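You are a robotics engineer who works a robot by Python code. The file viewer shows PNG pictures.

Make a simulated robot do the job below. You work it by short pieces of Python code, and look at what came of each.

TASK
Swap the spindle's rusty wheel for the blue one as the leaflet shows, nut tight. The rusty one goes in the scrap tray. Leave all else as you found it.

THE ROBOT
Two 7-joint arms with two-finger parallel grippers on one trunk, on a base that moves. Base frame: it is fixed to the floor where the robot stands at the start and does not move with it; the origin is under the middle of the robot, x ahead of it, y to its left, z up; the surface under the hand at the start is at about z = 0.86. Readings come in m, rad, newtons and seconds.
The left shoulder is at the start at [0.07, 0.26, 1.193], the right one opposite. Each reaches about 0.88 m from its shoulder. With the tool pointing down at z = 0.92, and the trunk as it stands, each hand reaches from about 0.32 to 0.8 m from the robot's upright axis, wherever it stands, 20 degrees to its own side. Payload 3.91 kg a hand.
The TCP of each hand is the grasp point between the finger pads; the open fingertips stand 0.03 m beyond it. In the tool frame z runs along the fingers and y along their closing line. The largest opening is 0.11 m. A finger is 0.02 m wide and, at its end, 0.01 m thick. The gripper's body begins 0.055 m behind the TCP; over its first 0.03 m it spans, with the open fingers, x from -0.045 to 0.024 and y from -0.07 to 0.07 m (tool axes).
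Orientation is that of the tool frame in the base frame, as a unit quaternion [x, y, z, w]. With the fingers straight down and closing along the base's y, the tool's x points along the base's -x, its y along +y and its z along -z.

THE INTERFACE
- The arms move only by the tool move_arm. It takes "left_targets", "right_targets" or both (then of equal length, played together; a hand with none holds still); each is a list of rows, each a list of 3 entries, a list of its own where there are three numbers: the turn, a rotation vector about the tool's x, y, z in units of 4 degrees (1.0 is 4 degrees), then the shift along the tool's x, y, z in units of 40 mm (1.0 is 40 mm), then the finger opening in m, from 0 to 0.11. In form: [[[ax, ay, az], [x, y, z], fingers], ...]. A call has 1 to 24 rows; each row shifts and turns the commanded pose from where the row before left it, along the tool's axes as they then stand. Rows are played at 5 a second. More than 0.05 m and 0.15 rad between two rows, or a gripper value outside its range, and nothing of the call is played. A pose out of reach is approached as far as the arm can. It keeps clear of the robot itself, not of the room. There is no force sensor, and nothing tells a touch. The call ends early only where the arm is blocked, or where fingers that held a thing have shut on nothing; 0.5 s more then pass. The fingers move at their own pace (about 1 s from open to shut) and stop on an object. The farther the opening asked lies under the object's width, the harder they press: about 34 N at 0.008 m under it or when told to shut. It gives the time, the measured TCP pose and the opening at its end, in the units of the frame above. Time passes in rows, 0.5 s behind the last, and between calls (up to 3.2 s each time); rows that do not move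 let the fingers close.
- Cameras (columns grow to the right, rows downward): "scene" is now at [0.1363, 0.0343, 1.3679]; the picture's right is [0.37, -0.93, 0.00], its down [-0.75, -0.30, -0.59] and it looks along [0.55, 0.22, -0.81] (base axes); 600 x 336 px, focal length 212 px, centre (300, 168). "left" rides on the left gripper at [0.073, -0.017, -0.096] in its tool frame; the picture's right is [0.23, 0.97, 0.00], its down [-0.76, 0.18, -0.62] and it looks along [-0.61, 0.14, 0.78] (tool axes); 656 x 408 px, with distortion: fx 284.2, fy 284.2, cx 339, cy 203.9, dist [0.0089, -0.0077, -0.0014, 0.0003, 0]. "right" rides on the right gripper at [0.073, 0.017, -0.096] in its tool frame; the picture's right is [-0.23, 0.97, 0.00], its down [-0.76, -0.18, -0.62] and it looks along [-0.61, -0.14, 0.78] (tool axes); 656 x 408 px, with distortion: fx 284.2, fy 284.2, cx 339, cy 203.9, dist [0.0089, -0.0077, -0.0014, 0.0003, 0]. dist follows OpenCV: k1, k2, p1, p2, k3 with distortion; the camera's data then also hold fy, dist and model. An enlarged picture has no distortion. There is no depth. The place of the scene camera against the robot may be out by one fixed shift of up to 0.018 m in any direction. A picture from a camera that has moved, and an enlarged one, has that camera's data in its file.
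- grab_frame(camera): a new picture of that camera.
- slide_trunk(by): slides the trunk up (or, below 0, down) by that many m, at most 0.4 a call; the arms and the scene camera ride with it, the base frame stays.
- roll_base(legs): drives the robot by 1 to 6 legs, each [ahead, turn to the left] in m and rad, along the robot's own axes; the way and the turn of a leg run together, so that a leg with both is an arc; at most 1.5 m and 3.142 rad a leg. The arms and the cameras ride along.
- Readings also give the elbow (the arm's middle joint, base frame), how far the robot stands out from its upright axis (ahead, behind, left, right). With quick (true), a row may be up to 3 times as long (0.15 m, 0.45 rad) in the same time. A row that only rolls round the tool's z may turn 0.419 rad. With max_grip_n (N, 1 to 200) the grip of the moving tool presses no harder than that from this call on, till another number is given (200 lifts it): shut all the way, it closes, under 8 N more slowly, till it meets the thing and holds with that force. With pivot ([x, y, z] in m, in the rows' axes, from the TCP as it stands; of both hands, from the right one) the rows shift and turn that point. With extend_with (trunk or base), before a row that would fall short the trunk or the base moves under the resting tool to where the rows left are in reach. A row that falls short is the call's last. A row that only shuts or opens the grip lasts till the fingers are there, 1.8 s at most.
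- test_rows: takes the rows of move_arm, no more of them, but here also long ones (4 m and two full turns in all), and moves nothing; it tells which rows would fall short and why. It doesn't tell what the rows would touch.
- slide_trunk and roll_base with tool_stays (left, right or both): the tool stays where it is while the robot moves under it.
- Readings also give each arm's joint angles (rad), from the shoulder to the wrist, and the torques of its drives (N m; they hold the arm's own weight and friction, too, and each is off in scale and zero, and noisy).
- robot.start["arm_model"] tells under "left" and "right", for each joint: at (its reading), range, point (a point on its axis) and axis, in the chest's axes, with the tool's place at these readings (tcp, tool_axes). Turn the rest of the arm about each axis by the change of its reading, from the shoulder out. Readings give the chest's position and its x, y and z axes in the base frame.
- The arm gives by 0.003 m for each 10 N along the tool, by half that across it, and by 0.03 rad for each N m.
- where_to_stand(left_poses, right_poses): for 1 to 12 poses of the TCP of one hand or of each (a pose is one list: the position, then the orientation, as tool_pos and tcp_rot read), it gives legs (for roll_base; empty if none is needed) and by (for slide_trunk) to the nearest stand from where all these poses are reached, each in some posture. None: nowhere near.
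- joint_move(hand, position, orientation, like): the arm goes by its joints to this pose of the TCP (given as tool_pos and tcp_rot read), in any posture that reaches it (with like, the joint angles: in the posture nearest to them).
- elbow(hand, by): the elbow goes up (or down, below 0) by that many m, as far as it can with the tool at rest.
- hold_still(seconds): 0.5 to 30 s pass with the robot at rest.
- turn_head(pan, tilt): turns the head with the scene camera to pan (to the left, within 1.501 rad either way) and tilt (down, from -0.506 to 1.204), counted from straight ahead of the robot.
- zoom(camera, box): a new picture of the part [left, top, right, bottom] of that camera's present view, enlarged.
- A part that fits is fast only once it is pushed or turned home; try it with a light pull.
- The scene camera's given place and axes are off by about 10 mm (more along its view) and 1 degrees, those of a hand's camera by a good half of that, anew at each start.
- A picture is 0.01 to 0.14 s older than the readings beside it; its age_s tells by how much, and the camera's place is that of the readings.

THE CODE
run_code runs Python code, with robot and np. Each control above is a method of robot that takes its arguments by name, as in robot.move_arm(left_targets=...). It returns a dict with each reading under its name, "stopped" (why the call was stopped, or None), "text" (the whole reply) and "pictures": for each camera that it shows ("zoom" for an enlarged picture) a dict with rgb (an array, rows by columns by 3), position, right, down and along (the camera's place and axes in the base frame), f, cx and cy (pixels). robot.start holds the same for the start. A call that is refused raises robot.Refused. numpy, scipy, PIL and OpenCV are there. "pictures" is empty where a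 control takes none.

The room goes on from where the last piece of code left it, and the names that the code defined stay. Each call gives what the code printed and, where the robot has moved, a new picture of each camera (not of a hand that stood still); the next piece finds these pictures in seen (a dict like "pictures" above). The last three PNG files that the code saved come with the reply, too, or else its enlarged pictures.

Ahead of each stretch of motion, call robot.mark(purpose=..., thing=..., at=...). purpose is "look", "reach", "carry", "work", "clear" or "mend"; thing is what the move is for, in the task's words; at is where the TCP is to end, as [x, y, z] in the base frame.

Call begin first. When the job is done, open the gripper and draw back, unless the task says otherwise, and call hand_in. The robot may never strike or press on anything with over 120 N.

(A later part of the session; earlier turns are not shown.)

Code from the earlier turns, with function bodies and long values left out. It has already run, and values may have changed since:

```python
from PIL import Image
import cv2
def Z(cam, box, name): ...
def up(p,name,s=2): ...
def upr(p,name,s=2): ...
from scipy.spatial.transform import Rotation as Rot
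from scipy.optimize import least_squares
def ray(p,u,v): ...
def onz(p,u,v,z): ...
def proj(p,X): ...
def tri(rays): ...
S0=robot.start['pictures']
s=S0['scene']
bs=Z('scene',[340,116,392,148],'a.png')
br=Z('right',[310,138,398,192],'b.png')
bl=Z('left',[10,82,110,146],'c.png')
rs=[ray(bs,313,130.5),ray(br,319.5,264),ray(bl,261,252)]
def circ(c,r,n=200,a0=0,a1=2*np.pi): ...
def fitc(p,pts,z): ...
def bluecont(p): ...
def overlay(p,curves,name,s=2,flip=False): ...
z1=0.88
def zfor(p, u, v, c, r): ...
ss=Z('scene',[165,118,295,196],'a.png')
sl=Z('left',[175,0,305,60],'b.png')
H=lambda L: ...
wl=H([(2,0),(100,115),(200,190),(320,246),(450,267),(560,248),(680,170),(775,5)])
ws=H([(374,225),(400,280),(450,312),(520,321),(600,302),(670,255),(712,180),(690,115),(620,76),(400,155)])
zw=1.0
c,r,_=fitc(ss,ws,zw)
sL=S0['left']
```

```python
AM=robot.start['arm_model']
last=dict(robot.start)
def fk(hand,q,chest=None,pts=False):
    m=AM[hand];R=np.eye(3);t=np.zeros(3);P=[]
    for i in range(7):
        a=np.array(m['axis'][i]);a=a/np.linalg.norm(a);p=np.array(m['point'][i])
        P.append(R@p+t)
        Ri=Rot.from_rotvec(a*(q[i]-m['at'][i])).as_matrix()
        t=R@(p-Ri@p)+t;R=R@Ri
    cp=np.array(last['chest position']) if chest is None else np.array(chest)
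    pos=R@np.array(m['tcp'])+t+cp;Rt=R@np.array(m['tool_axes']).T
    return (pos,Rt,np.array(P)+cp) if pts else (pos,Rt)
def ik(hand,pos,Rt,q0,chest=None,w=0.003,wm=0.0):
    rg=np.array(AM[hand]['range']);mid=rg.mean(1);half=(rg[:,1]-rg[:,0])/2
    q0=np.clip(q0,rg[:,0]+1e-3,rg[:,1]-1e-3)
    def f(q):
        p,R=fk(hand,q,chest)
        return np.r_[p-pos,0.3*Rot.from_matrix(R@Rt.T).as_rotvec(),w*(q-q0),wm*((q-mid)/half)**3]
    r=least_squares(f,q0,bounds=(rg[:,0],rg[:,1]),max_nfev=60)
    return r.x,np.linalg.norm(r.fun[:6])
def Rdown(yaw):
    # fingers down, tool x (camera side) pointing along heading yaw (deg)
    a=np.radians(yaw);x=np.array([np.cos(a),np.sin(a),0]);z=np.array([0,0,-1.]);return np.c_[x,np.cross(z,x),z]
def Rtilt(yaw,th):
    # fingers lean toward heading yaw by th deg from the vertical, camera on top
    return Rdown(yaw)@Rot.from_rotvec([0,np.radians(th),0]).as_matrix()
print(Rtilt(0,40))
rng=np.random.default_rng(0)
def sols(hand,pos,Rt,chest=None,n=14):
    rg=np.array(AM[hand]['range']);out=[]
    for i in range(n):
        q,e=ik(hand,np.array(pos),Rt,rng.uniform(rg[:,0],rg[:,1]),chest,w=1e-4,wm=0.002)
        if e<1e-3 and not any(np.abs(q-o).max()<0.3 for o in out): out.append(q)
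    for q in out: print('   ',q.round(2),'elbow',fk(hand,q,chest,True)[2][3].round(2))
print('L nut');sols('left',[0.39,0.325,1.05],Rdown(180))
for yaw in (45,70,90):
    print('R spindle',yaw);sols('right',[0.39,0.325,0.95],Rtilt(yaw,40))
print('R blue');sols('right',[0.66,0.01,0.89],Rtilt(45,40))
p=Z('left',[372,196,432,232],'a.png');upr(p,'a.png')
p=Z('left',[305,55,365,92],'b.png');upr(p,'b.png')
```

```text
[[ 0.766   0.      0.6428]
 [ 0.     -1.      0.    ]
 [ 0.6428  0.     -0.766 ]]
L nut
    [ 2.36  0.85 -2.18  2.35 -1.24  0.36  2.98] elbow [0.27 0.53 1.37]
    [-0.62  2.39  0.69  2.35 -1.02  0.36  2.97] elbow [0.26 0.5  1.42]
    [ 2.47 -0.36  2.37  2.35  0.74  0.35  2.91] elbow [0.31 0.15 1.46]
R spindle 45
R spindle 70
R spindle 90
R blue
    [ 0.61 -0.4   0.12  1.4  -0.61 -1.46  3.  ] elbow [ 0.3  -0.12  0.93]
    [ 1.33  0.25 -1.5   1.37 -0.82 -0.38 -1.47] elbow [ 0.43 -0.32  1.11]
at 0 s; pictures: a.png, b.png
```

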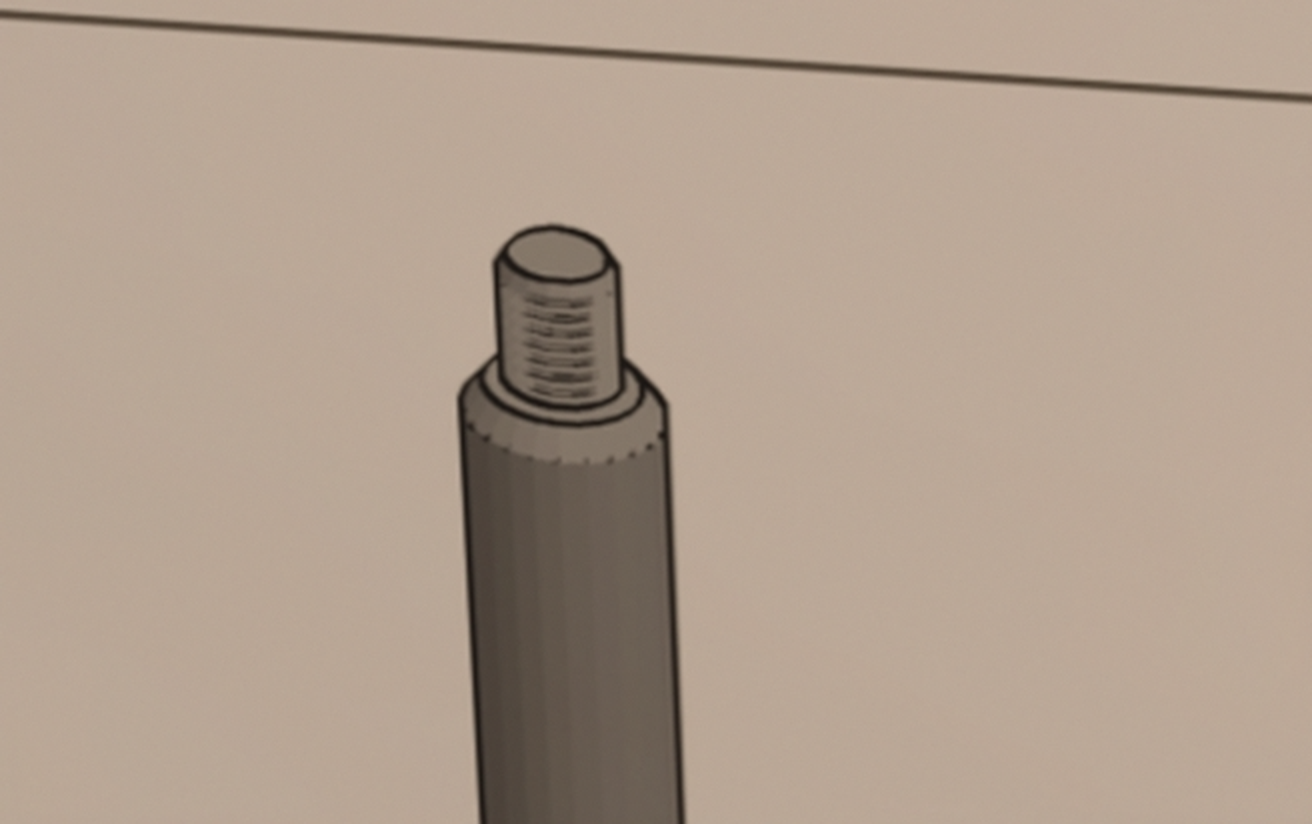

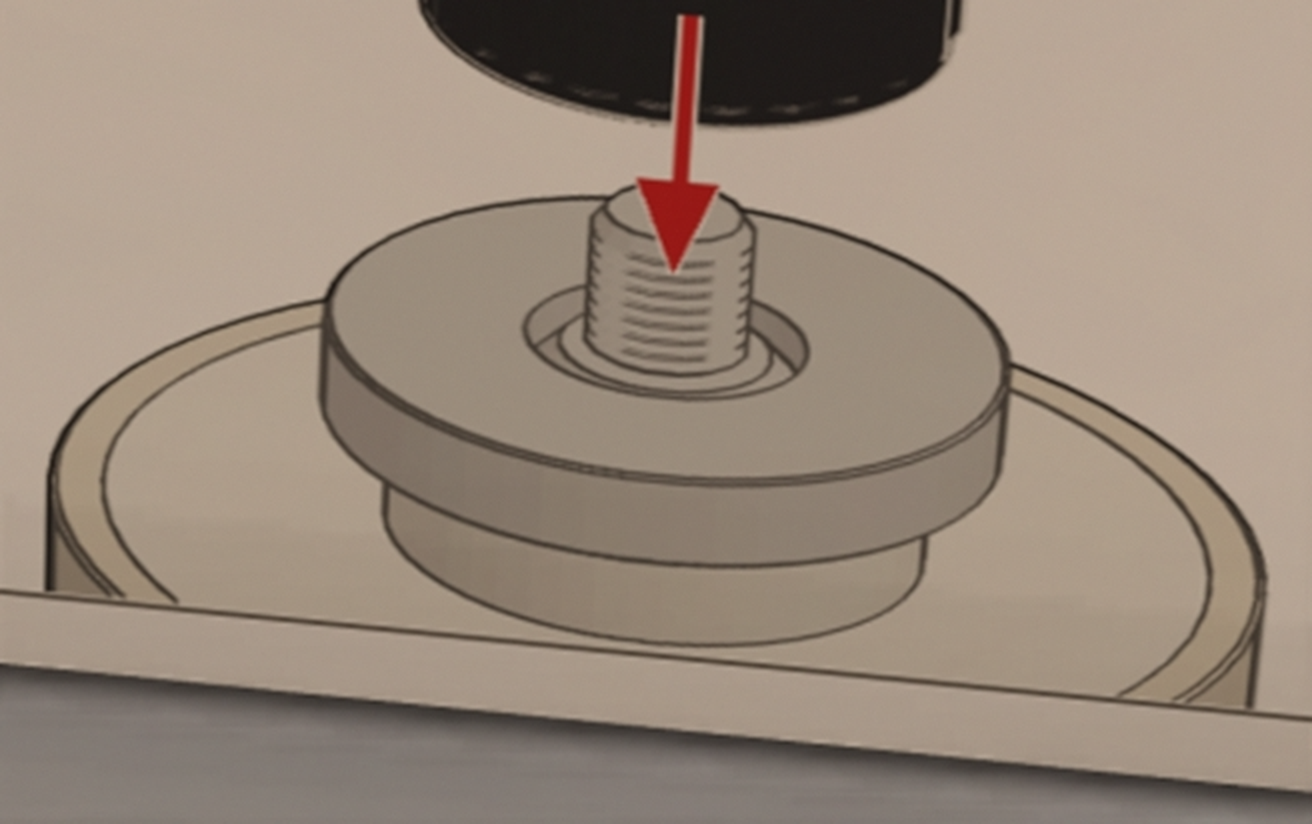

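```python
def rodr(a,t):
    K=np.array([[0,-a[2],a[1]],[a[2],0,-a[0]],[-a[1],a[0],0]]);return np.eye(3)+np.sin(t)*K+(1-np.cos(t))*K@K
MD={h:dict(ax=np.array(AM[h]['axis'])/np.linalg.norm(AM[h]['axis'],axis=1)[:,None],pt=np.array(AM[h]['point']),at=np.array(AM[h]['at']),rg=np.array(AM[h]['range']),tcp=np.array(AM[h]['tcp']),T=np.array(AM[h]['tool_axes']).T) for h in AM}
def fkJ(hand,q,chest=None):
    m=MD[hand];R=np.eye(3);t=np.zeros(3);P=[];A=[]
    for i in range(7):
        a=m['ax'][i];p=m['pt'][i];P.append(R@p+t);A.append(R@a)
        Ri=rodr(a,q[i]-m['at'][i]);t=R@(p-Ri@p)+t;R=R@Ri
    cp=np.array(last['chest position']) if chest is None else np.array(chest)
    pos=R@m['tcp']+t;P=np.array(P);A=np.array(A)
    return pos+cp,R@m['T'],np.r_[np.cross(A,pos-P).T,A.T],P+cp
def ik(hand,pos,Rt,q,chest=None,it=120,k=0.05):
    rg=MD[hand]['rg'];mid=rg.mean(1);half=(rg[:,1]-rg[:,0])/2;q=np.array(q,float)
    for i in range(it):
        p,R,J,_=fkJ(hand,q,chest)
        e=np.r_[pos-p,0.3*cv2.Rodrigues(Rt@R.T)[0][:,0]];J[3:]*=0.3
        Ji=J.T@np.linalg.inv(J@J.T+1e-4*np.eye(6))
        g=-((q-mid)/half)**5;g[6]*=0.2
        dq=Ji@e+(np.eye(7)-Ji@J)@g*(k if i<it-8 else 0)*4
        dq*=min(1,0.3/np.abs(dq).max()) if np.abs(dq).max()>0 else 1
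        q=np.clip(q+dq,rg[:,0],rg[:,1])
    return q,np.linalg.norm(e)
def sols(hand,pos,Rt,chest=None,n=20):
    rg=MD[hand]['rg'];out=[]
    for i in range(n):
        q,e=ik(hand,np.array(pos),Rt,rng.uniform(rg[:,0],rg[:,1]),chest,it=80)
        if e<1e-3 and not any(np.abs(q-o).max()<0.4 for o in out): out.append(q)
    for q in out: print('   ',q.round(2),'elbow',fkJ(hand,q,chest)[3][3].round(2))
import time;t0=time.time()
for yaw in (45,70,90):
    print('R spindle',yaw);sols('right',[0.39,0.325,0.95],Rtilt(yaw,40))
for yaw in (0,-45,-90,90,135):
    print('L spindle',yaw);sols('left',[0.39,0.325,0.95],Rtilt(yaw,40))
for yaw in (-30,-60):
    print('L blue',yaw);sols('left',[0.66,0.02,0.89],Rtilt(yaw,40))
print('R nut');sols('right',[0.39,0.325,1.05],Rdown(180))
print(time.time()-t0)
```

```text
R spindle 45
R spindle 70
R spindle 90
L spindle 0
L spindle -45
    [ 1.08  1.49 -1.24  2.47 -0.8  -0.24 -1.52] elbow [0.13 0.63 1.17]
    [ 2.12  0.35  2.39  2.49  1.2  -0.19 -1.81] elbow [0.38 0.41 1.36]
    [-0.59  1.94  0.03  2.46 -0.23 -0.27 -1.61] elbow [0.17 0.61 1.29]
L spindle -90
    [ 1.21  1.34 -1.26  2.14 -1.07  0.39 -2.27] elbow [0.18 0.62 1.16]
    [ 2.06  0.19  2.34  2.13  1.23  0.38 -2.01] elbow [0.4  0.35 1.35]
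    [-0.74  2.09  0.18  2.16 -0.3   0.45 -2.18] elbow [0.22 0.59 1.31]
L spindle 90
    [ 2.02  0.16 -2.43  2.32 -1.36  0.11  1.9 ] elbow [0.42 0.3  1.34]
L spindle 135
    [ 1.98  0.31 -2.42  1.97 -1.37  0.55  2.12] elbow [0.42 0.36 1.32]
L blue -30
    [ 1.25  0.27 -1.36  1.45 -0.95 -0.65 -1.28] elbow [0.43 0.33 1.08]
    [ 0.75 -0.03 -0.35  1.41 -1.14 -1.22 -2.07] elbow [0.35 0.24 0.94]
    [ 0.53 -0.33 -0.16  1.54  0.13 -1.45  2.73] elbow [0.28 0.13 0.9 ]
L blue -60
    [ 1.3   0.32 -1.4   1.31 -0.87 -0.16 -1.81] elbow [0.43 0.35 1.1 ]
R nut
4.810853719711304
at 0 s; pictures: none, as the robot has not moved
```

```python
AX=np.array([0.390,0.325]);ZT=0.862
ta=np.radians(9.3);ex=np.array([np.cos(ta),np.sin(ta)]);ey=np.array([-np.sin(ta),np.cos(ta)])
T=lambda a,b,z:np.r_[AX+a*ex+b*ey,z]
def tcp_t(g,R): return np.array(g)-R@np.array([-0.003,0,0.022])
rgL=MD['left']['rg']
for dz in (0,0.1):
    ch=np.array([0,0,1.194+dz]);q=np.array([2.36,0.85,-2.18,2.35,-1.24,0.36,-2.9]);print('trunk',dz)
    L=[('abv nut',T(0,0,1.11),Rdown(205)),('nut',T(0,0,1.05),Rdown(205)),('nutspot',T(0.035,0.12,0.895),Rdown(279)),('wspot',T(0.035,0.2,0.895),Rdown(279))]
    for n,g,y in [('abv',T(0,0,1.06),-75),('white',T(0,0,0.99),-75),('ws',T(-0.075,0.25,0.872),-75),('ys',T(-0.075,0.14,0.872),-75),('rust',T(0,0,0.93),-75),('abv',T(0,0,1.06),-75),('tray',[0.425,0.08,0.877],-75),('blue',[0.666,0.019,0.872],-60),('blueup',[0.666,0.019,0.95],-60),('mid',[0.5,0.15,1.05],-65),('abv',T(0,0,1.06),-75)]:
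        R=Rtilt(y,35);L.append((n,tcp_t(g,R),R))
    for n,p,R in L:
        q,e=ik('left',p,R,q,ch);P=fkJ('left',q,ch)[3]
        print(n.ljust(8),q.round(2),'e %.4f'%e,'elbow',P[3].round(2),'wrist',P[5].round(2))
```

```text
trunk 0
abv nut  [ 2.45  0.86 -2.06  2.3  -1.36  0.54 -2.92] e 0.0000 elbow [0.25 0.53 1.39] wrist [0.39 0.33 1.3 ]
nut      [ 2.28  0.88 -2.05  2.35 -1.33  0.37 -2.87] e 0.0000 elbow [0.28 0.53 1.35] wrist [0.39 0.33 1.24]
nutspot  [ 1.77  1.19 -1.97  2.06 -1.35 -0.03 -2.14] e 0.0000 elbow [0.24 0.6  1.22] wrist [0.41 0.45 1.08]
wspot    [ 1.73  1.35 -1.89  1.9  -1.4  -0.02 -2.44] e 0.0000 elbow [0.18 0.62 1.2 ] wrist [0.39 0.53 1.08]
abv      [ 1.89  1.39 -1.48  2.3  -1.21  0.5  -1.76] e 0.0000 elbow [0.16 0.63 1.23] wrist [0.36 0.44 1.24]
white    [ 1.56  1.41 -1.4   2.3  -1.11  0.33 -1.87] e 0.0000 elbow [0.16 0.63 1.2 ] wrist [0.36 0.44 1.17]
ws       [ 0.38  1.86 -1.11  1.8  -0.58  0.68 -2.71] e 0.0000 elbow [0.05 0.63 1.28] wrist [0.24 0.67 1.05]
ys       [ 0.34  1.82 -0.99  2.13 -0.54  0.39 -2.47] e 0.0000 elbow [0.06 0.63 1.26] wrist [0.26 0.57 1.05]
rust     [ 1.19  1.4  -1.22  2.26 -1.04  0.2  -1.99] e 0.0000 elbow [0.16 0.63 1.17] wrist [0.36 0.44 1.11]
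abv      [ 1.88  1.39 -1.48  2.3  -1.21  0.5  -1.76] e 0.0000 elbow [0.16 0.63 1.23] wrist [0.36 0.44 1.24]
tray     [ 1.33  0.68 -1.56  2.24 -0.95 -0.34 -1.5 ] e 0.0000 elbow [0.38 0.47 1.12] wrist [0.39 0.2  1.05]
blue     [ 1.38  0.29 -1.5   1.27 -0.91 -0.1  -1.74] e 0.0000 elbow [0.43 0.34 1.13] wrist [0.61 0.12 1.05]
blueup   [ 1.56  0.31 -1.57  1.35 -0.95 -0.   -1.58] e 0.0000 elbow [0.44 0.35 1.19] wrist [0.61 0.12 1.13]
mid      [ 1.84  0.82 -1.59  2.15 -1.02  0.1  -1.27] e 0.0000 elbow [0.34 0.52 1.27] wrist [0.45 0.26 1.23]
abv      [ 1.89  1.39 -1.48  2.3  -1.21  0.5  -1.76] e 0.0000 elbow [0.16 0.63 1.23] wrist [0.36 0.44 1.24]
trunk 0.1
abv nut  [ 2.16  0.89 -2.05  2.37 -1.31  0.24 -2.86] e 0.0000 elbow [0.29 0.54 1.43] wrist [0.39 0.33 1.3 ]
nut      [ 1.97  0.89 -2.05  2.35 -1.28  0.06 -2.87] e 0.0000 elbow [0.31 0.54 1.38] wrist [0.39 0.33 1.24]
nutspot  [ 1.35  1.16 -1.78  1.9  -1.21 -0.22 -2.27] e 0.0000 elbow [0.24 0.59 1.25] wrist [0.41 0.45 1.08]
wspot    [ 1.26  1.3  -1.67  1.76 -1.2  -0.16 -2.54] e 0.0000 elbow [0.19 0.62 1.25] wrist [0.39 0.53 1.08]
abv      [ 1.41  1.41 -1.35  2.29 -1.06  0.26 -1.93] e 0.0000 elbow [0.16 0.63 1.29] wrist [0.36 0.44 1.24]
white    [ 1.1   1.38 -1.28  2.22 -0.95  0.13 -2.08] e 0.0000 elbow [0.16 0.63 1.26] wrist [0.36 0.44 1.17]
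ws       [ 0.23  1.66 -1.12  1.64 -0.49  0.61 -2.79] e 0.0000 elbow [0.08 0.64 1.3 ] wrist [0.24 0.67 1.05]
ys       [ 0.18  1.61 -0.99  1.95 -0.48  0.3  -2.61] e 0.0000 elbow [0.09 0.64 1.29] wrist [0.26 0.57 1.05]
rust     [ 0.79  1.32 -1.12  2.12 -0.89  0.05 -2.22] e 0.0000 elbow [0.16 0.62 1.22] wrist [0.36 0.44 1.11]
abv      [ 1.38  1.41 -1.32  2.29 -1.07  0.26 -1.93] e 0.0000 elbow [0.16 0.63 1.28] wrist [0.36 0.44 1.24]
tray     [ 0.98  0.67 -1.44  2.05 -0.88 -0.44 -1.86] e 0.0000 elbow [0.33 0.47 1.12] wrist [0.39 0.2  1.05]
blue     [ 1.16  0.23 -1.41  1.07 -0.83 -0.16 -2.  ] e 0.0000 elbow [0.42 0.32 1.15] wrist [0.61 0.12 1.05]
blueup   [ 1.33  0.28 -1.48  1.23 -0.9  -0.12 -1.8 ] e 0.0000 elbow [0.43 0.34 1.21] wrist [0.61 0.12 1.13]
mid      [ 1.55  0.83 -1.55  2.13 -0.98 -0.11 -1.44] e 0.0000 elbow [0.35 0.52 1.29] wrist [0.45 0.26 1.23]
abv      [ 1.42  1.41 -1.36  2.29 -1.06  0.26 -1.93] e 0.0000 elbow [0.16 0.63 1.29] wrist [0.36 0.44 1.24]
at 0 s; pictures: none, as the robot has not moved
```

```python
q0=np.array(robot.start['left_joint angles'])
q1,e=ik('left',T(0,0,1.115),Rdown(208),[2.45,0.86,-2.06,2.3,-1.36,0.54,-2.9]);print(q1,e)
for t in np.linspace(0,1,11):
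    p,R,J,P=fkJ('left',q0+(q1-q0)*t);print(round(t,1),p.round(3),'z',R[:,2].round(2),'cam',(p+R@[0.073,-0.017,-0.096]).round(2),'elb',P[3].round(2))
f1=Z('left',[130,100,290,200],'a.png');up(f1,'a.png')
f2=Z('left',[400,150,560,250],'b.png');up(f2,'b.png')
up(Z('left',[0,0,656,408],'c.png'),'c.png')
```

```text
[ 2.4638  0.8544 -2.065   2.2926 -1.3652  0.5578 -2.8714] 2.7194799110210365e-16
0.0 [0.446 0.466 1.26 ] z [ 0. -0. -1.] cam [0.37 0.45 1.36] elb [0.19 0.46 1.49]
0.1 [0.376 0.544 1.254] z [ 0.09 -0.09 -0.99] cam [0.29 0.56 1.34] elb [0.11 0.52 1.47]
0.2 [0.323 0.584 1.209] z [ 0.16 -0.22 -0.96] cam [0.24 0.64 1.28] elb [0.04 0.56 1.42]
0.3 [0.302 0.584 1.147] z [ 0.2  -0.37 -0.91] cam [0.24 0.67 1.2 ] elb [0.01 0.6  1.35]
0.4 [0.31  0.55  1.091] z [ 0.19 -0.52 -0.83] cam [0.29 0.66 1.13] elb [0.02 0.63 1.28]
0.5 [0.337 0.493 1.055] z [ 0.13 -0.62 -0.77] cam [0.37 0.6  1.1 ] elb [0.05 0.64 1.23]
0.6 [0.365 0.428 1.044] z [ 0.03 -0.65 -0.76] cam [0.43 0.51 1.11] elb [0.11 0.64 1.2 ]
0.7 [0.383 0.369 1.05 ] z [-0.06 -0.6  -0.79] cam [0.46 0.4  1.14] elb [0.18 0.62 1.21]
0.8 [0.391 0.328 1.065] z [-0.11 -0.47 -0.88] cam [0.43 0.31 1.18] elb [0.23 0.6  1.25]
0.9 [0.393 0.313 1.086] z [-0.09 -0.26 -0.96] cam [0.38 0.27 1.2 ] elb [0.26 0.57 1.32]
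1.0 [0.39  0.325 1.115] z [ 0.  0. -1.] cam [0.33 0.28 1.21] elb [0.25 0.53 1.39]
at 0 s; pictures: a.png, b.png, c.png
```

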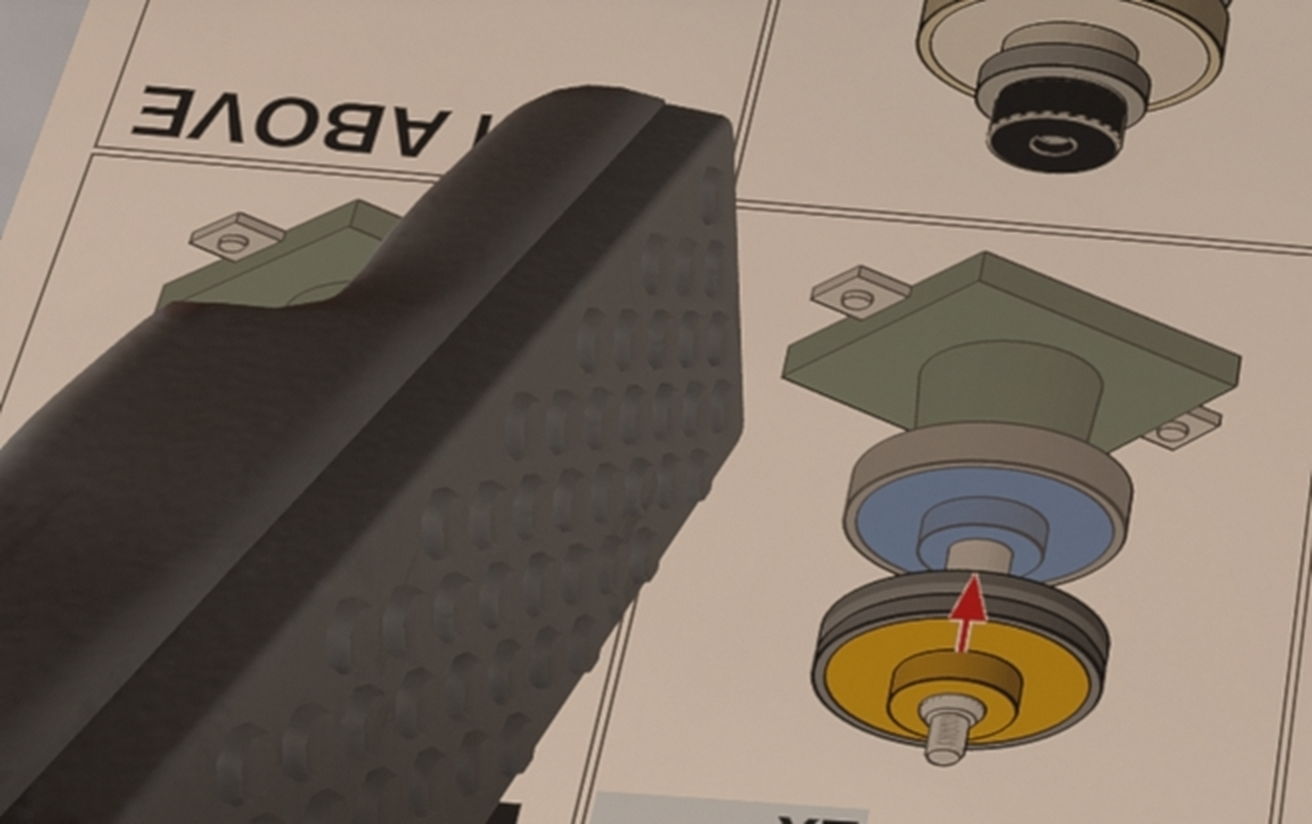

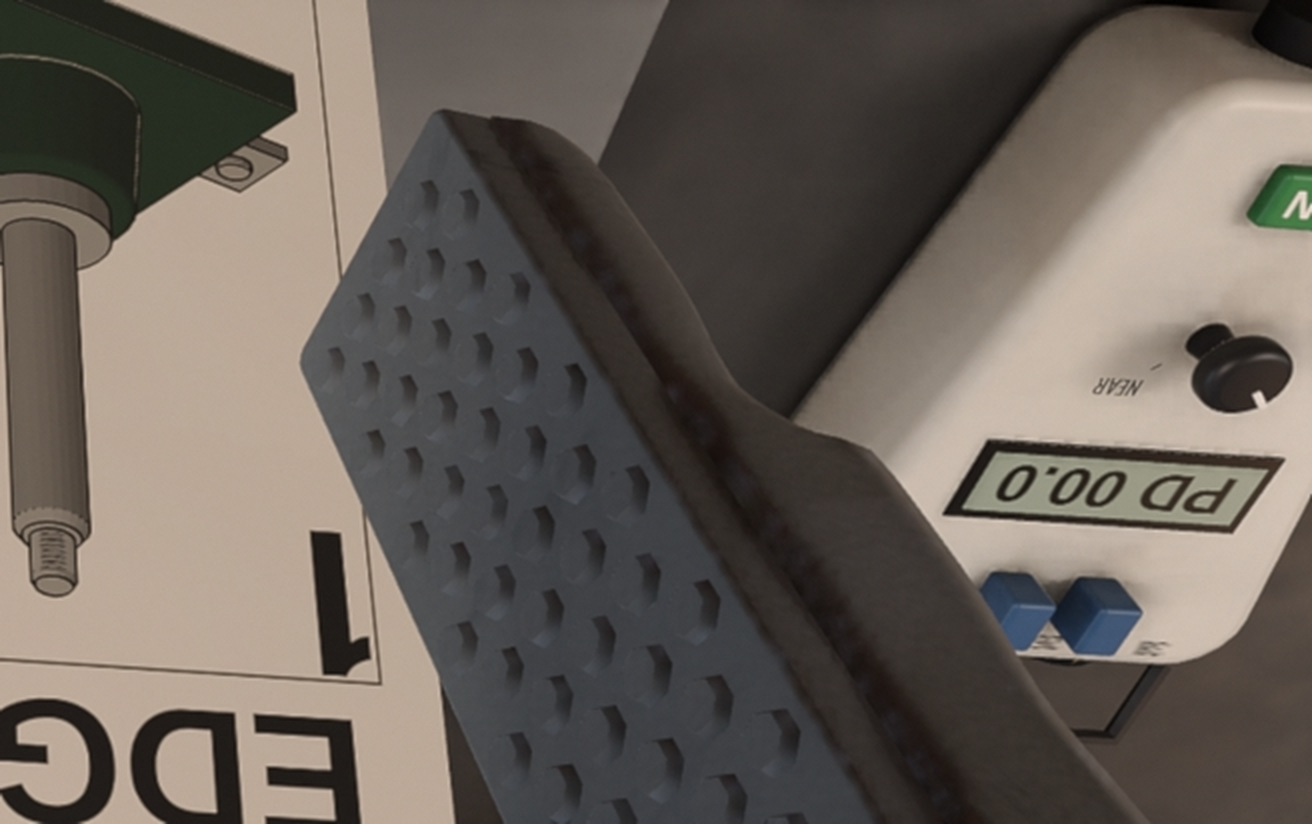

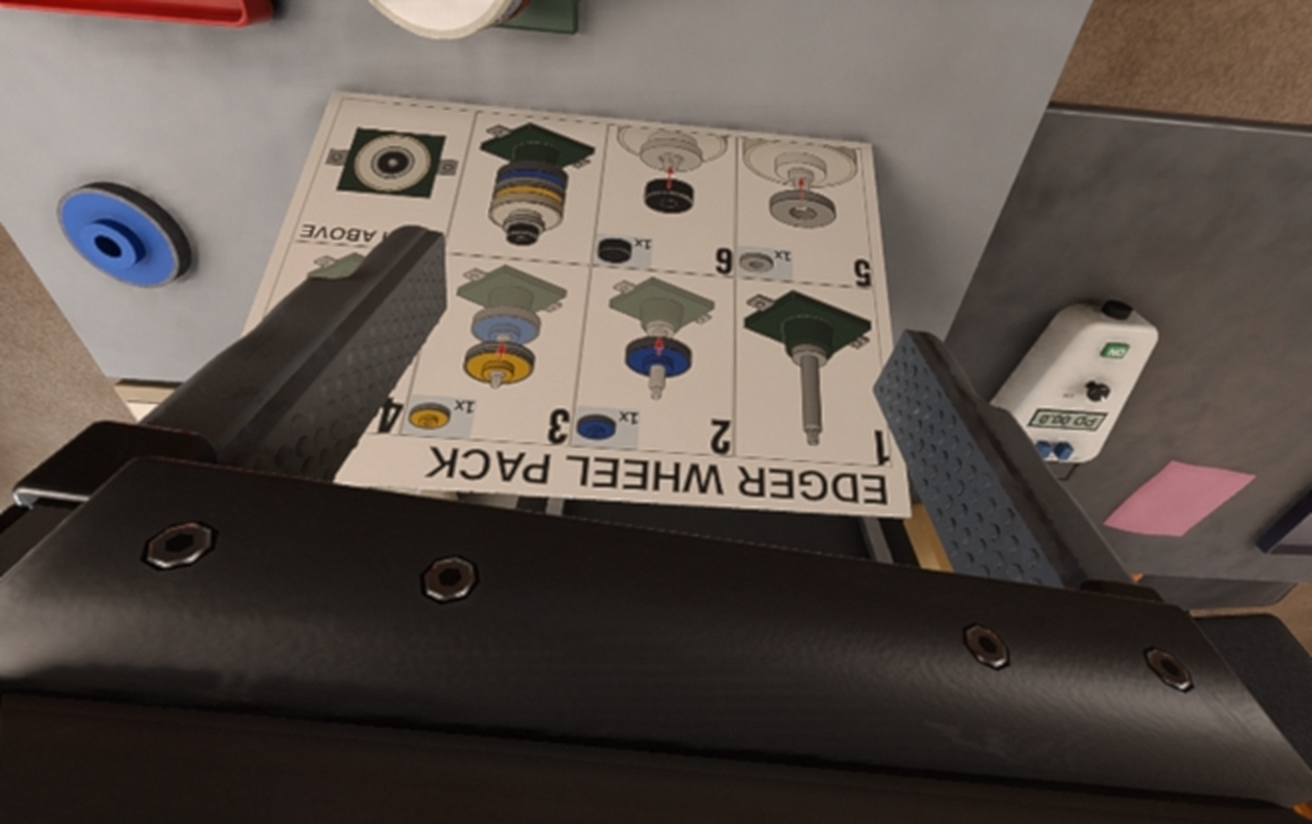

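```python
def row(p0,R0,p1,R1,g):
    return [(Rot.from_matrix(R0.T@R1).as_rotvec()/np.radians(4)).tolist(),(R0.T@(np.array(p1)-p0)/0.04).tolist(),float(g)]
def rows_from(p,R,L):
    out=[]
    for p1,R1,g in L:
        out.append(row(p,R,p1,R1,g));p,R=np.array(p1),R1
    return out
pS=np.array(robot.start['left_tool_pos']);RS=Rot.from_quat(robot.start['left_tcp_rot']).as_matrix()
a=T(0,0,1.115)
L=[(pS+(a-pS)/3,Rdown(70),.11),(pS+(a-pS)*2/3,Rdown(-40),.11),(a,Rdown(208),.11),(T(0,0,1.05),Rdown(208),.11),(T(0,0,1.09),Rdown(279),.11),(T(0.035,0.2,0.895),Rdown(279),.11)]
for n,g,y in [('abv',T(0,0,1.06),-75),('white',T(0,0,0.99),-75),('abv',T(0,0,1.06),-75),('ws',T(-0.075,0.25,0.872),-75),('rust',T(0,0,0.93),-75),('abv',T(0,0,1.06),-75),('tray',[0.425,0.08,0.877],-75),('blueup',[0.55,0.05,0.95],-70),('blue',[0.666,0.019,0.872],-60),('blueup',[0.666,0.019,0.95],-60),('mid',[0.5,0.15,1.05],-65),('abv',T(0,0,1.06),-75)]:
    R=Rtilt(y,35);L.append((tcp_t(g,R),R,.11))
r=robot.test_rows(left_targets=rows_from(pS,RS,L));print(r['text']); print([k for k in r])
q1,e=ik('left',a,Rdown(208),[-0.6,2.4,0.69,2.3,-1.0,0.5,-2.9]);print(q1,e)
for t in np.linspace(0,1,6):
    p,R,J,P=fkJ('left',q0+(q1-q0)*t);print(round(t,1),p.round(3),'z',R[:,2].round(2),'cam',(p+R@[0.073,-0.017,-0.096]).round(2),'elb',P[3].round(2))
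```

```text
every row is in reach
['stopped', 'text', 'every row is in reach', 'pictures']
[-0.4622  2.409   0.7076  2.294  -1.0749  0.5613 -2.869 ] 1.1102230246251565e-16
0.0 [0.446 0.466 1.26 ] z [ 0. -0. -1.] cam [0.37 0.45 1.36] elb [0.19 0.46 1.49]
0.2 [0.445 0.441 1.225] z [-0.03  0.03 -1.  ] cam [0.4  0.5  1.32] elb [0.2  0.47 1.49]
0.4 [0.439 0.413 1.193] z [-0.04  0.04 -1.  ] cam [0.48 0.47 1.29] elb [0.21 0.47 1.48]
0.6 [0.429 0.384 1.164] z [-0.03  0.05 -1.  ] cam [0.51 0.37 1.26] elb [0.21 0.48 1.47]
0.8 [0.412 0.354 1.138] z [-0.02  0.03 -1.  ] cam [0.44 0.28 1.23] elb [0.22 0.49 1.46]
1.0 [0.39  0.325 1.115] z [ 0. -0. -1.] cam [0.33 0.28 1.21] elb [0.22 0.5  1.45]
at 0 s; pictures: scene
```

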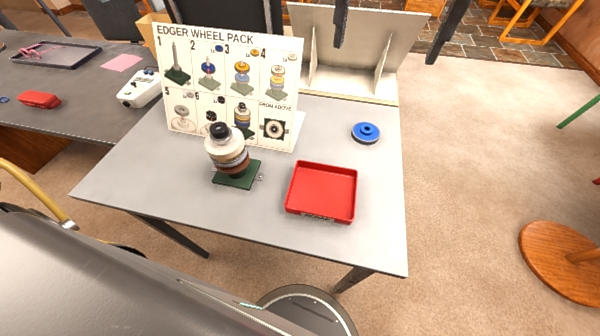

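```python
LOG=[]
def show(r,tag=''):
    global last
    last=r
    pm=np.array(r['left_tool_pos']);Rm=Rot.from_quat(r['left_tcp_rot']).as_matrix()
    LOG.append(dict(tag=tag,cp=CP.copy(),cR=CR.copy(),pm=pm,Rm=Rm,q=r['left_joint angles'],tq=r['left_joint torques'],gap=r['left_finger_gap']))
    print(tag,'t',r['time'],'stop',r['stopped'],'| pos',pm,'err mm',((pm-CP)*1000).round(1),'rot err mrad',(Rot.from_matrix(Rm@CR.T).as_rotvec()*1000).round(0),'gap',r['left_finger_gap'])
    print('    q',r['left_joint angles'],'tq',r['left_joint torques'],'chest',r['chest position'])
CP=T(0,0,1.11);CR=Rdown(208);CG=0.11
robot.mark(purpose='reach',thing='nut',at=CP.tolist())
r=robot.joint_move(hand='left',position=CP.tolist(),orientation=Rot.from_matrix(CR).as_quat().tolist(),like=q1.tolist())
show(r,'above nut');print(r['text'])
```

```text
above nut t 5.5 stop None | pos [0.39   0.3252 1.1091] err mm [ 0.   0.2 -0.9] rot err mrad [ 2. -1.  0.] gap 0.11
    q [-0.461, 2.423, 0.679, 2.299, -1.044, 0.546, -2.862] tq [11.47, 7.33, 4.0, -6.18, 0.15, -0.07, -0.33] chest [0.0007, 0.0019, 1.1949]
time: 5.5
left_tool_pos: [0.39, 0.3252, 1.1091]
left_tcp_rot: [-0.242, 0.97, 0.001, 0.001]
left_finger_gap: 0.11
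left_joint angles: [-0.461, 2.423, 0.679, 2.299, -1.044, 0.546, -2.862]
left_joint torques: [11.47, 7.33, 4.0, -6.18, 0.15, -0.07, -0.33]
left_elbow: [0.2259, 0.4936, 1.449]
right_tool_pos: [0.4562, 0.0425, 1.2485]
right_tcp_rot: [0.0, 1.0, 0.001, 0.0]
right_finger_gap: 0.11
right_joint angles: [2.628, -0.183, -2.143, 1.424, -0.88, 1.134, -3.0]
right_joint torques: [14.69, 9.47, 3.04, -7.34, -0.14, -0.14, 0.0]
right_elbow: [0.2644, -0.1656, 1.504]
trunk travel left (down, up): [-0.703, 0.237]
robot x, y, heading: [-0.0012, -0.0016, -0.001]
stands out: [0.5, 0.284, 0.575, 0.326]
chest position: [0.0007, 0.0019, 1.1949]
chest axes: [[1.0, 0.0, -0.0002], [0.0, 1.0, -0.0001], [0.0002, 0.0001, 1.0]]
head pan, tilt: [0.375, 0.942]
at 5 s; pictures: scene, left
```

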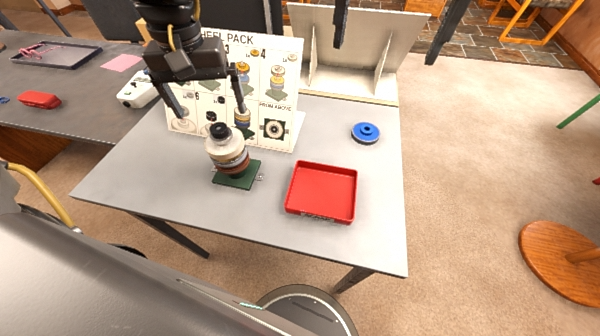

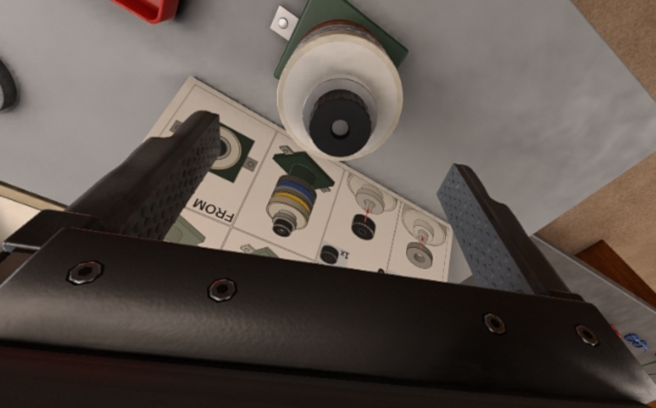

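```python
def ZL(box,name='a.png'):
    p=Z('left',box,name);p['tp']=CP.copy();p['tR']=CR.copy();p['pm']=LOG[-1]['pm'];p['Rm']=LOG[-1]['Rm'];up(p,name);return p
n1=ZL([215,10,465,166],'a.png')
s1=Z('scene',[110,0,300,150],'b.png');up(s1,'b.png')
full1=ZL([130,60,480,280],'c.png')
Rm=LOG[-1]['Rm']
print(CR.T@(n1['position']-CP), CR.T@np.c_[n1['right'],n1['down'],n1['along']])
print(RS.T@(f1['position']-pS), RS.T@np.c_[f1['right'],f1['down'],f1['along']])
```

```text
[ 0.0722 -0.0162 -0.0955] [[ 0.2282 -0.7619 -0.6063]
 [ 0.9737  0.1779  0.1429]
 [-0.001  -0.6228  0.7823]]
[ 0.0721 -0.0168 -0.0965] [[ 0.2266 -0.7621 -0.6067]
 [ 0.974   0.1755  0.1433]
 [-0.0026 -0.6233  0.7819]]
at 5 s; pictures: a.png, b.png, c.png
```

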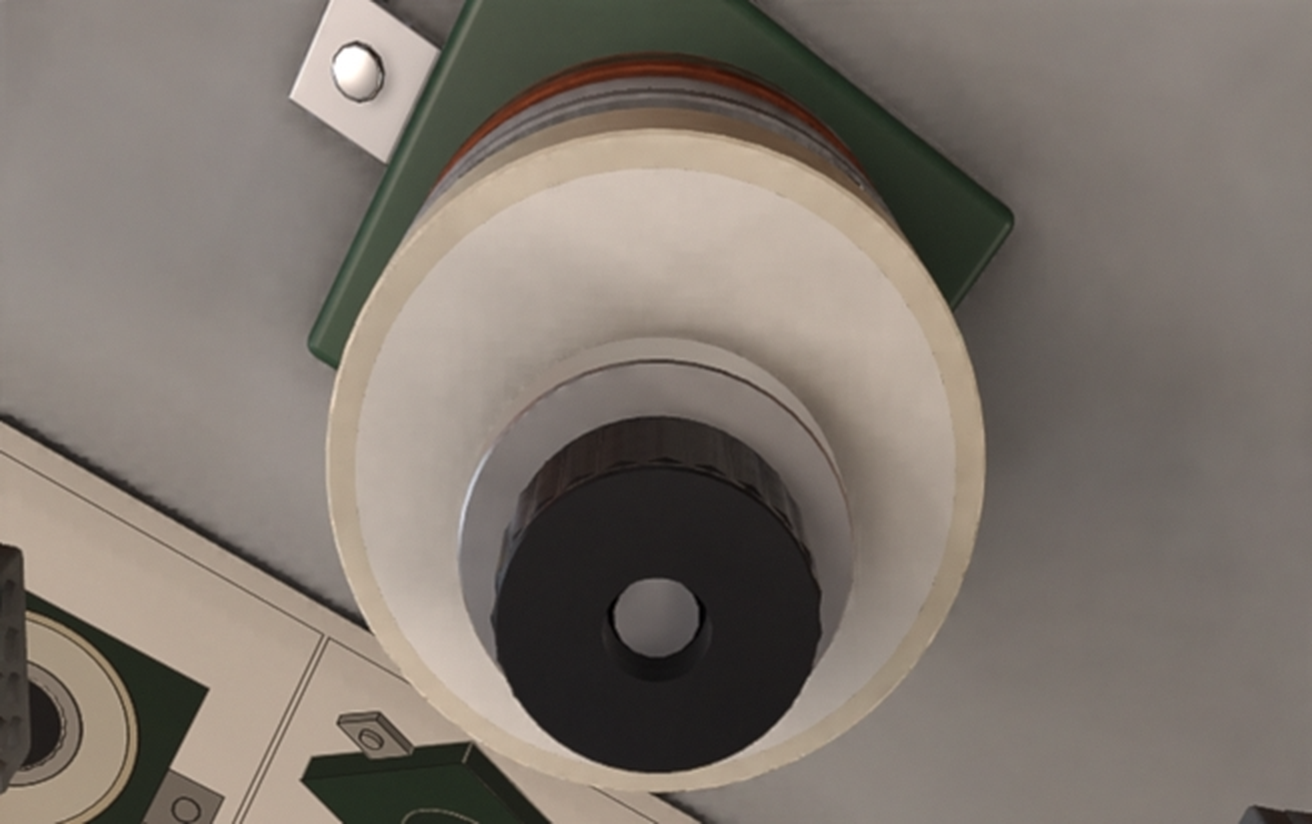

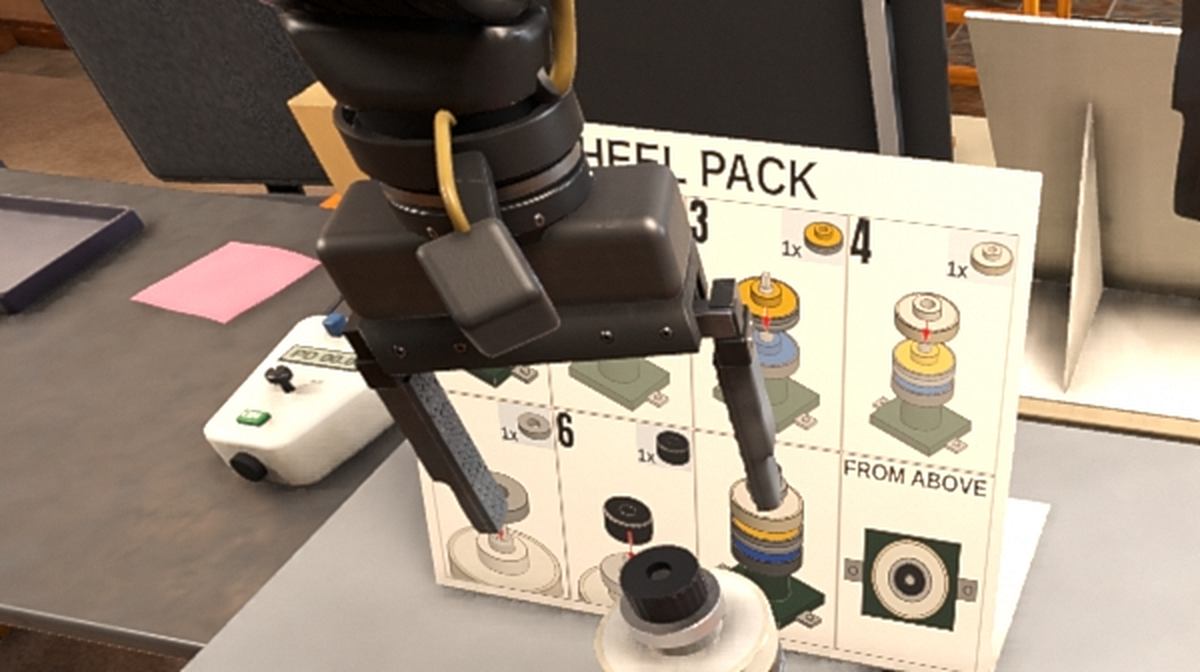

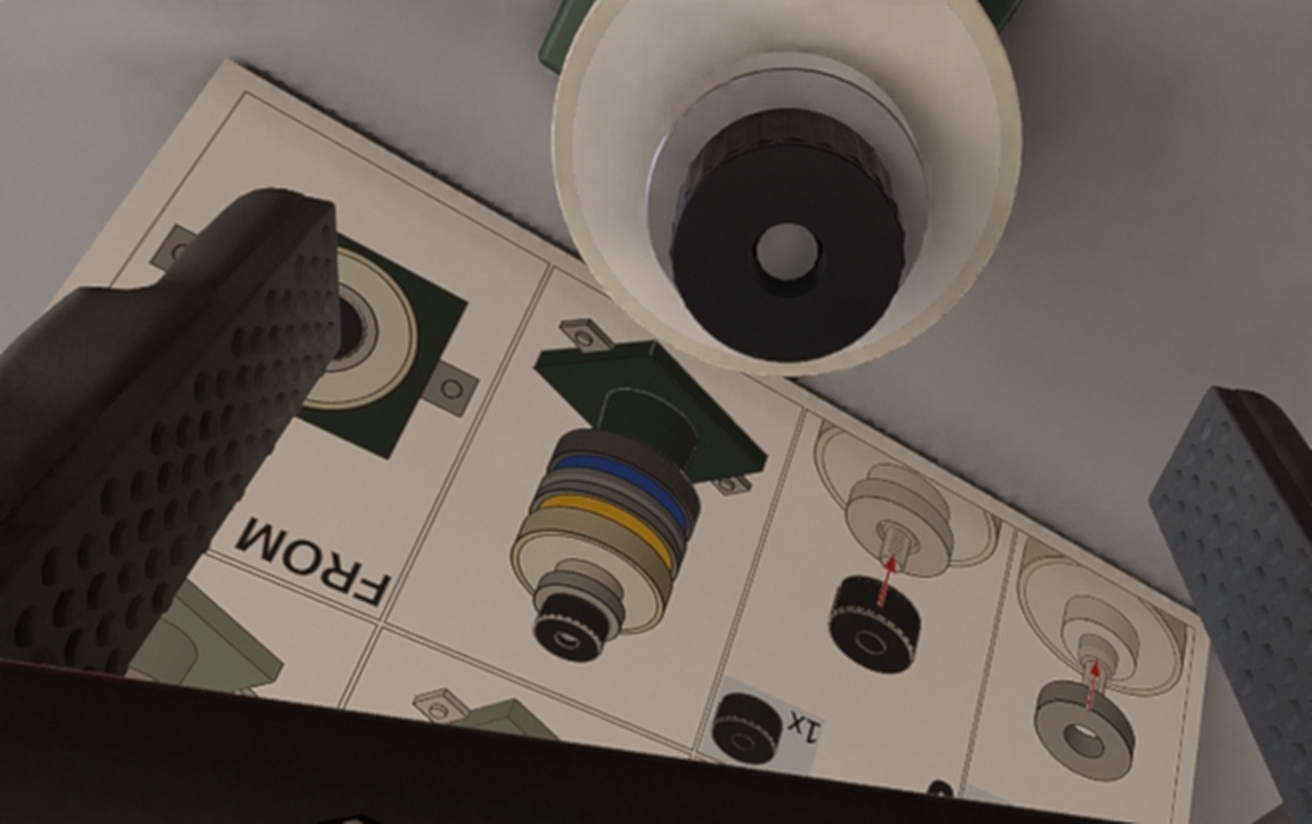

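```python
CAMP0=np.array([0.073,-0.017,-0.096])
_u,_s,_v=np.linalg.svd(np.array([[0.2274,-0.7619,-0.6065],[0.9738,0.1779,0.1417],[0,-0.6228,0.7823]]));CAMR0=_u@_v
def camv(p,hc,tp=None,tR=None,dv=None):
    tp=p['tp'] if tp is None else tp;tR=p['tR'] if tR is None else tR
    if dv is not None: tp=tp+dv[:3];tR=Rot.from_rotvec(dv[3:]).as_matrix()@tR
    R=tR@Rot.from_rotvec(hc[3:]).as_matrix()@CAMR0
    q=dict(p);q.update(position=tp+tR@(CAMP0+hc[:3]),right=R[:,0],down=R[:,1],along=R[:,2]);return q
_u,_s,_v=np.linalg.svd(np.c_[s['right'],s['down'],s['along']]);SR0=_u@_v;SP0=s['position'].copy()
def scv(p,sc):
    R=Rot.from_rotvec(sc[3:]).as_matrix()@SR0
    q=dict(p);q.update(position=SP0+sc[:3],right=R[:,0],down=R[:,1],along=R[:,2]);return q
def backz(p,uv,z):
    uv=np.array(uv,float);d=p['along']+np.outer((uv[:,0]-p['cx'])/p['f'],p['right'])+np.outer((uv[:,1]-p['cy'])/p['f'],p['down'])
    return p['position']+d*((z-p['position'][2])/d[:,2])[:,None]
for p in (sl,f1,f2,bl): p['tp']=np.array([0.4456,0.4670,1.2587]);p['tR']=Rdown(180)
I3=np.eye(3);O3=np.zeros(3)
# leaflet landmarks in scene zoom s1 / ss, left start sl, left now full1
LM={'87':[(sl,0,(611.5,637.5)),(full1,1,(551,265)),(n1,1,(326,636.5))],
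    '76':[(sl,0,(1287,703.5)),(full1,1,(805,409.5))],
    '65':[(full1,1,(1014,531.5)),(ss,'s',(322,135))],
    '8o':[(full1,1,(245,92)),(ss,'s',(1107,278))],
    '5o':[(full1,1,(1188,629)),(ss,'s',(88,92))],
    '8t':[(f1,0,(93,154)),(s1,'s',(994,476))],
    'hub':[(bl,0,(522,504)),(bs,'s',(626,261))],
    'tab':[(n1,1,(290,96)),(ss,'s',(897,480))]}
LM0={k:tri([ray(p,u/2,v/2) for p,_,(u,v) in o])[0] for k,o in LM.items()}
wn=H([(327,450),(360,325),(450,195),(560,139),(660,128),(780,152),(900,245),(965,350),(986,470),(955,600),(880,705),(770,773),(640,791),(510,760),(400,670),(345,570)])
nn=H([(494,622),(540,513),(660,462),(770,505),(821,625),(775,725),(655,773),(540,725)])
ns=H([(422,98),(445,50),(515,29),(560,42),(577,68),(550,113),(485,134),(440,122)])
FC=[(f1,(731,120),(1,-1)),(f1,(744,434),(-1,-1)),(f2,(440,108),(1,1)),(f2,(299,360),(-1,1))]
FE=[(f1,(130,735),(1,-1)),(f1,(400,460),(1,-1)),(f1,(488,822),(-1,-1)),(f2,(510,822),(-1,1)),(f2,(880,815),(1,1))]
def res(x):
    hc=x[:6];sc=x[6:12];dv=x[12:24].reshape(2,6);ax=x[24:26];zw,rw,zn,rn,fw,fz=x[26:32];lm=x[32:].reshape(-1,3)
    V=lambda p,i: scv(p,sc) if i=='s' else camv(p,hc,dv=dv[i])
    out=[hc[:3]/0.004,hc[3:]/0.008,sc[:3]/0.012,sc[3:]/0.015,(dv[:,:3]/0.0007).ravel(),(dv[:,3:]/0.002).ravel(),[(rw-0.045)/0.0002,(fw-0.01)/0.001,(fz-0.03)/0.0005]]
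    for X,(k,o) in zip(lm,LM.items()):
        for p,i,uv in o: out.append((proj(V(p,i),X)[0]-np.array(uv)/2)/0.8)
    for p,i,pts,z,r_,sg in [(sl,0,wl,zw,rw,3e-4),(n1,1,wn,zw,rw,3e-4),(ss,'s',ws,zw,rw,6e-4),(n1,1,nn,zn,rn,3e-4),(ss,'s',ns,zn,rn,6e-4)]:
        out.append((np.linalg.norm(backz(V(p,i),pts,z)[:,:2]-ax,axis=1)-r_)/sg)
    for p,uv,(a,b) in FC: out.append((proj(camv(p,hc,O3,I3),[a*fw,b*0.055,fz])[0]-np.array(uv)/2)/2)
    for p,uv,(a,b) in FE:
        A,B=proj(camv(p,hc,O3,I3),[[a*fw,b*0.055,fz],[a*fw,b*0.055,-0.02]]);d=(B-A)/np.linalg.norm(B-A);w=np.array(uv)/2-A
        out.append([(d[0]*w[1]-d[1]*w[0])/2])
    tp=n1['tp']+dv[1,:3]
    for uv,(a,b) in [((500,532),(1,1)),((757,509),(1,-1))]:
        out.append((proj(scv(s1,sc),tp+n1['tR']@np.array([a*fw,b*0.055,fz]))[0]-np.array(uv)/2)/1.0)
    return np.concatenate([np.ravel(o) for o in out])
x0=np.r_[np.zeros(24),AX,0.998,0.045,1.04,0.019,0.01,0.03,np.array(list(LM0.values())).ravel()]
R_=least_squares(res,x0,x_scale=0.001,loss='soft_l1');x=R_.x;sd=np.sqrt(np.diag(np.linalg.inv(R_.jac.T@R_.jac)))
print('hc',x[:6],sd[:6]);print('sc',x[6:12],sd[6:12]);print('dv',x[12:24]);print('ax..',x[24:32],sd[24:32]);print(x[32:].reshape(-1,3));print(R_.fun.round(1))
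HC=x[:6].copy();SC=x[6:12].copy()
```

```text
hc [-0.0078  0.0029  0.0051  0.0033  0.0069  0.0079] [0.0004 0.0006 0.0007 0.003  0.0038 0.0034]
sc [ 0.0015  0.0112 -0.0015 -0.01    0.0184 -0.0238] [0.0029 0.0023 0.0034 0.0046 0.0055 0.0056]
dv [-0.0001  0.0005 -0.0001  0.0002 -0.0017 -0.0011  0.0001 -0.0006  0.0001
  0.0007  0.0018  0.0011]
ax.. [0.3927 0.3282 0.996  0.0449 1.0369 0.0189 0.0097 0.0299] [0.0008 0.0009 0.0013 0.0002 0.0012 0.0001 0.0001 0.0005]
[[0.4997 0.3187 0.8687]
 [0.4865 0.4189 0.8683]
 [0.4743 0.5171 0.8699]
 [0.5147 0.2187 0.8662]
 [0.4594 0.6081 0.8744]
 [0.5801 0.2273 0.9808]
 [0.6729 0.0119 0.8828]
 [0.4137 0.2529 0.8622]]
[-1.9  0.7  1.3  0.4  0.9  1.   0.1  0.9 -0.1 -0.7  1.2 -1.6 -0.1  0.7
 -0.1  0.1 -0.8  0.1  0.1 -0.8 -0.6  0.3  0.9  0.5 -0.7 -0.3 -0.1 -0.3
  0.4  0.7 -0.   0.3 -0.3 -0.1  0.2  0.6 -0.3 -0.2 -0.  -0.2  0.  -0.
  0.  -0.   0.1  0.3  0.2  0.3  0.1  0.1 -0.2  0.5 -0.7 -0.   0.  -0.
  0.  -0.1  0.  -0.1  0.1 -1.3  0.6  0.4  0.3  0.3  0.3 -0.2 -1.4 -0.2
 -1.7  1.9  1.4  0.2  0.2 -2.1 -0.8  0.2 -0.   0.3  0.3 -1.   0.5 -0.2
 -0.3  0.2 -0.3  0.6  0.7 -0.2 -1.3 -0.2 -0.3  0.6 -0.6 -0.1 -0.9  0.1
  0.   0.4  0.2  0.1 -0.3 -0.1  0.7 -0.5 -0.   1.2  0.7 -0.2 -0.7 -0.5
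 -2.1 -0.9 -0.2 -0.2 -0.7  0.1  1.   6.2  2.4 -3.4 -0.7  0.7  0.8 -0.1
 -0.1  0.1]
at 5 s; pictures: none, as the robot has not moved
```

```python
FE_=FE;FE=[]
R_=least_squares(res,x0,x_scale=0.001,loss='soft_l1');x=R_.x;sd=np.sqrt(np.diag(np.linalg.inv(R_.jac.T@R_.jac)))
print('hc',x[:6],sd[:6]);print('sc',x[6:12],sd[6:12]);print('dv',x[12:24]);print('ax..',x[24:32],sd[24:32]);print(x[32:].reshape(-1,3));print(R_.fun.round(1)[-12:])
HC=x[:6].copy();SC=x[6:12].copy()
for p,uv,(a,b) in FC+FE_:
    o,d=ray(camv(p,HC,O3,I3),uv[0]/2,uv[1]/2);print(a,b,o+d*(b*0.055-o[1])/d[1])
v=camv(n1,HC);c=x[24:26]
print('nut bottom',zfor(v,660/2,416/2,c,0.019),'washer top',zfor(v,660/2,360/2,c,0.025),'washer bot',zfor(v,660/2,337/2,c,0.025))
v=scv(ss,SC)
for n,(u,w),rr in [('nut bot',(510,179),0.019),('washer top',(510,197),0.025),('washer bot',(520,226),0.025),('white top',(520,321),0.045),('white bot',(540,360),.045),('yel top',(555,389),.045),('yel bot',(570,426),.045),('rust top',(585,452),.045),('rust bot',(595,485),.045)]:
    print(n,zfor(v,u/2,w/2,c,rr)[0])
```

```text
hc [-0.0071  0.002   0.0054 -0.0018  0.0022  0.0074] [0.0005 0.0006 0.0006 0.0031 0.004  0.0027]
sc [ 0.0018  0.0099 -0.0036 -0.0057  0.0162 -0.0218] [0.0028 0.002  0.0032 0.0043 0.0055 0.0053]
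dv [-0.0002  0.0002 -0.     -0.0002 -0.0005 -0.0009  0.0002 -0.0002  0.
 -0.0003  0.0008  0.0008]
ax.. [0.3931 0.3288 0.996  0.0449 1.0366 0.0189 0.0095 0.0299] [0.0008 0.0007 0.0012 0.0002 0.0012 0.0001 0.0001 0.0005]
[[0.5006 0.32   0.8688]
 [0.4872 0.4201 0.8694]
 [0.4759 0.5202 0.869 ]
 [0.5153 0.2201 0.8663]
 [0.4613 0.6125 0.8731]
 [0.5805 0.2283 0.9809]
 [0.6737 0.0137 0.8824]
 [0.4145 0.2542 0.8619]]
[ 0.3 -0.3 -0.1  0.1 -0.4 -0.   0.4  0.2  0.6 -0.3 -0.3 -0.1]
1 -1 [ 0.0095 -0.055   0.0297]
-1 -1 [-0.0095 -0.055   0.03  ]
1 1 [0.0096 0.055  0.0298]
-1 1 [-0.0096  0.055   0.0301]
1 -1 [ 0.012  -0.055  -0.0292]
1 -1 [ 0.0111 -0.055  -0.0096]
-1 -1 [-0.0098 -0.055  -0.0062]
-1 1 [-0.0096  0.055  -0.0095]
1 1 [ 0.0096  0.055  -0.0262]
nut bottom [1.0201, 0.892] washer top [1.0194, 0.8288] washer bot [1.0094, 0.8084]
nut bot 1.0206
washer top 1.0203
washer bot 1.0094
white top 0.9954
white bot 0.9788
yel top 0.9659
yel bot 0.9485
rust top 0.9357
rust bot 0.9187
at 5 s; pictures: none, as the robot has not moved
```

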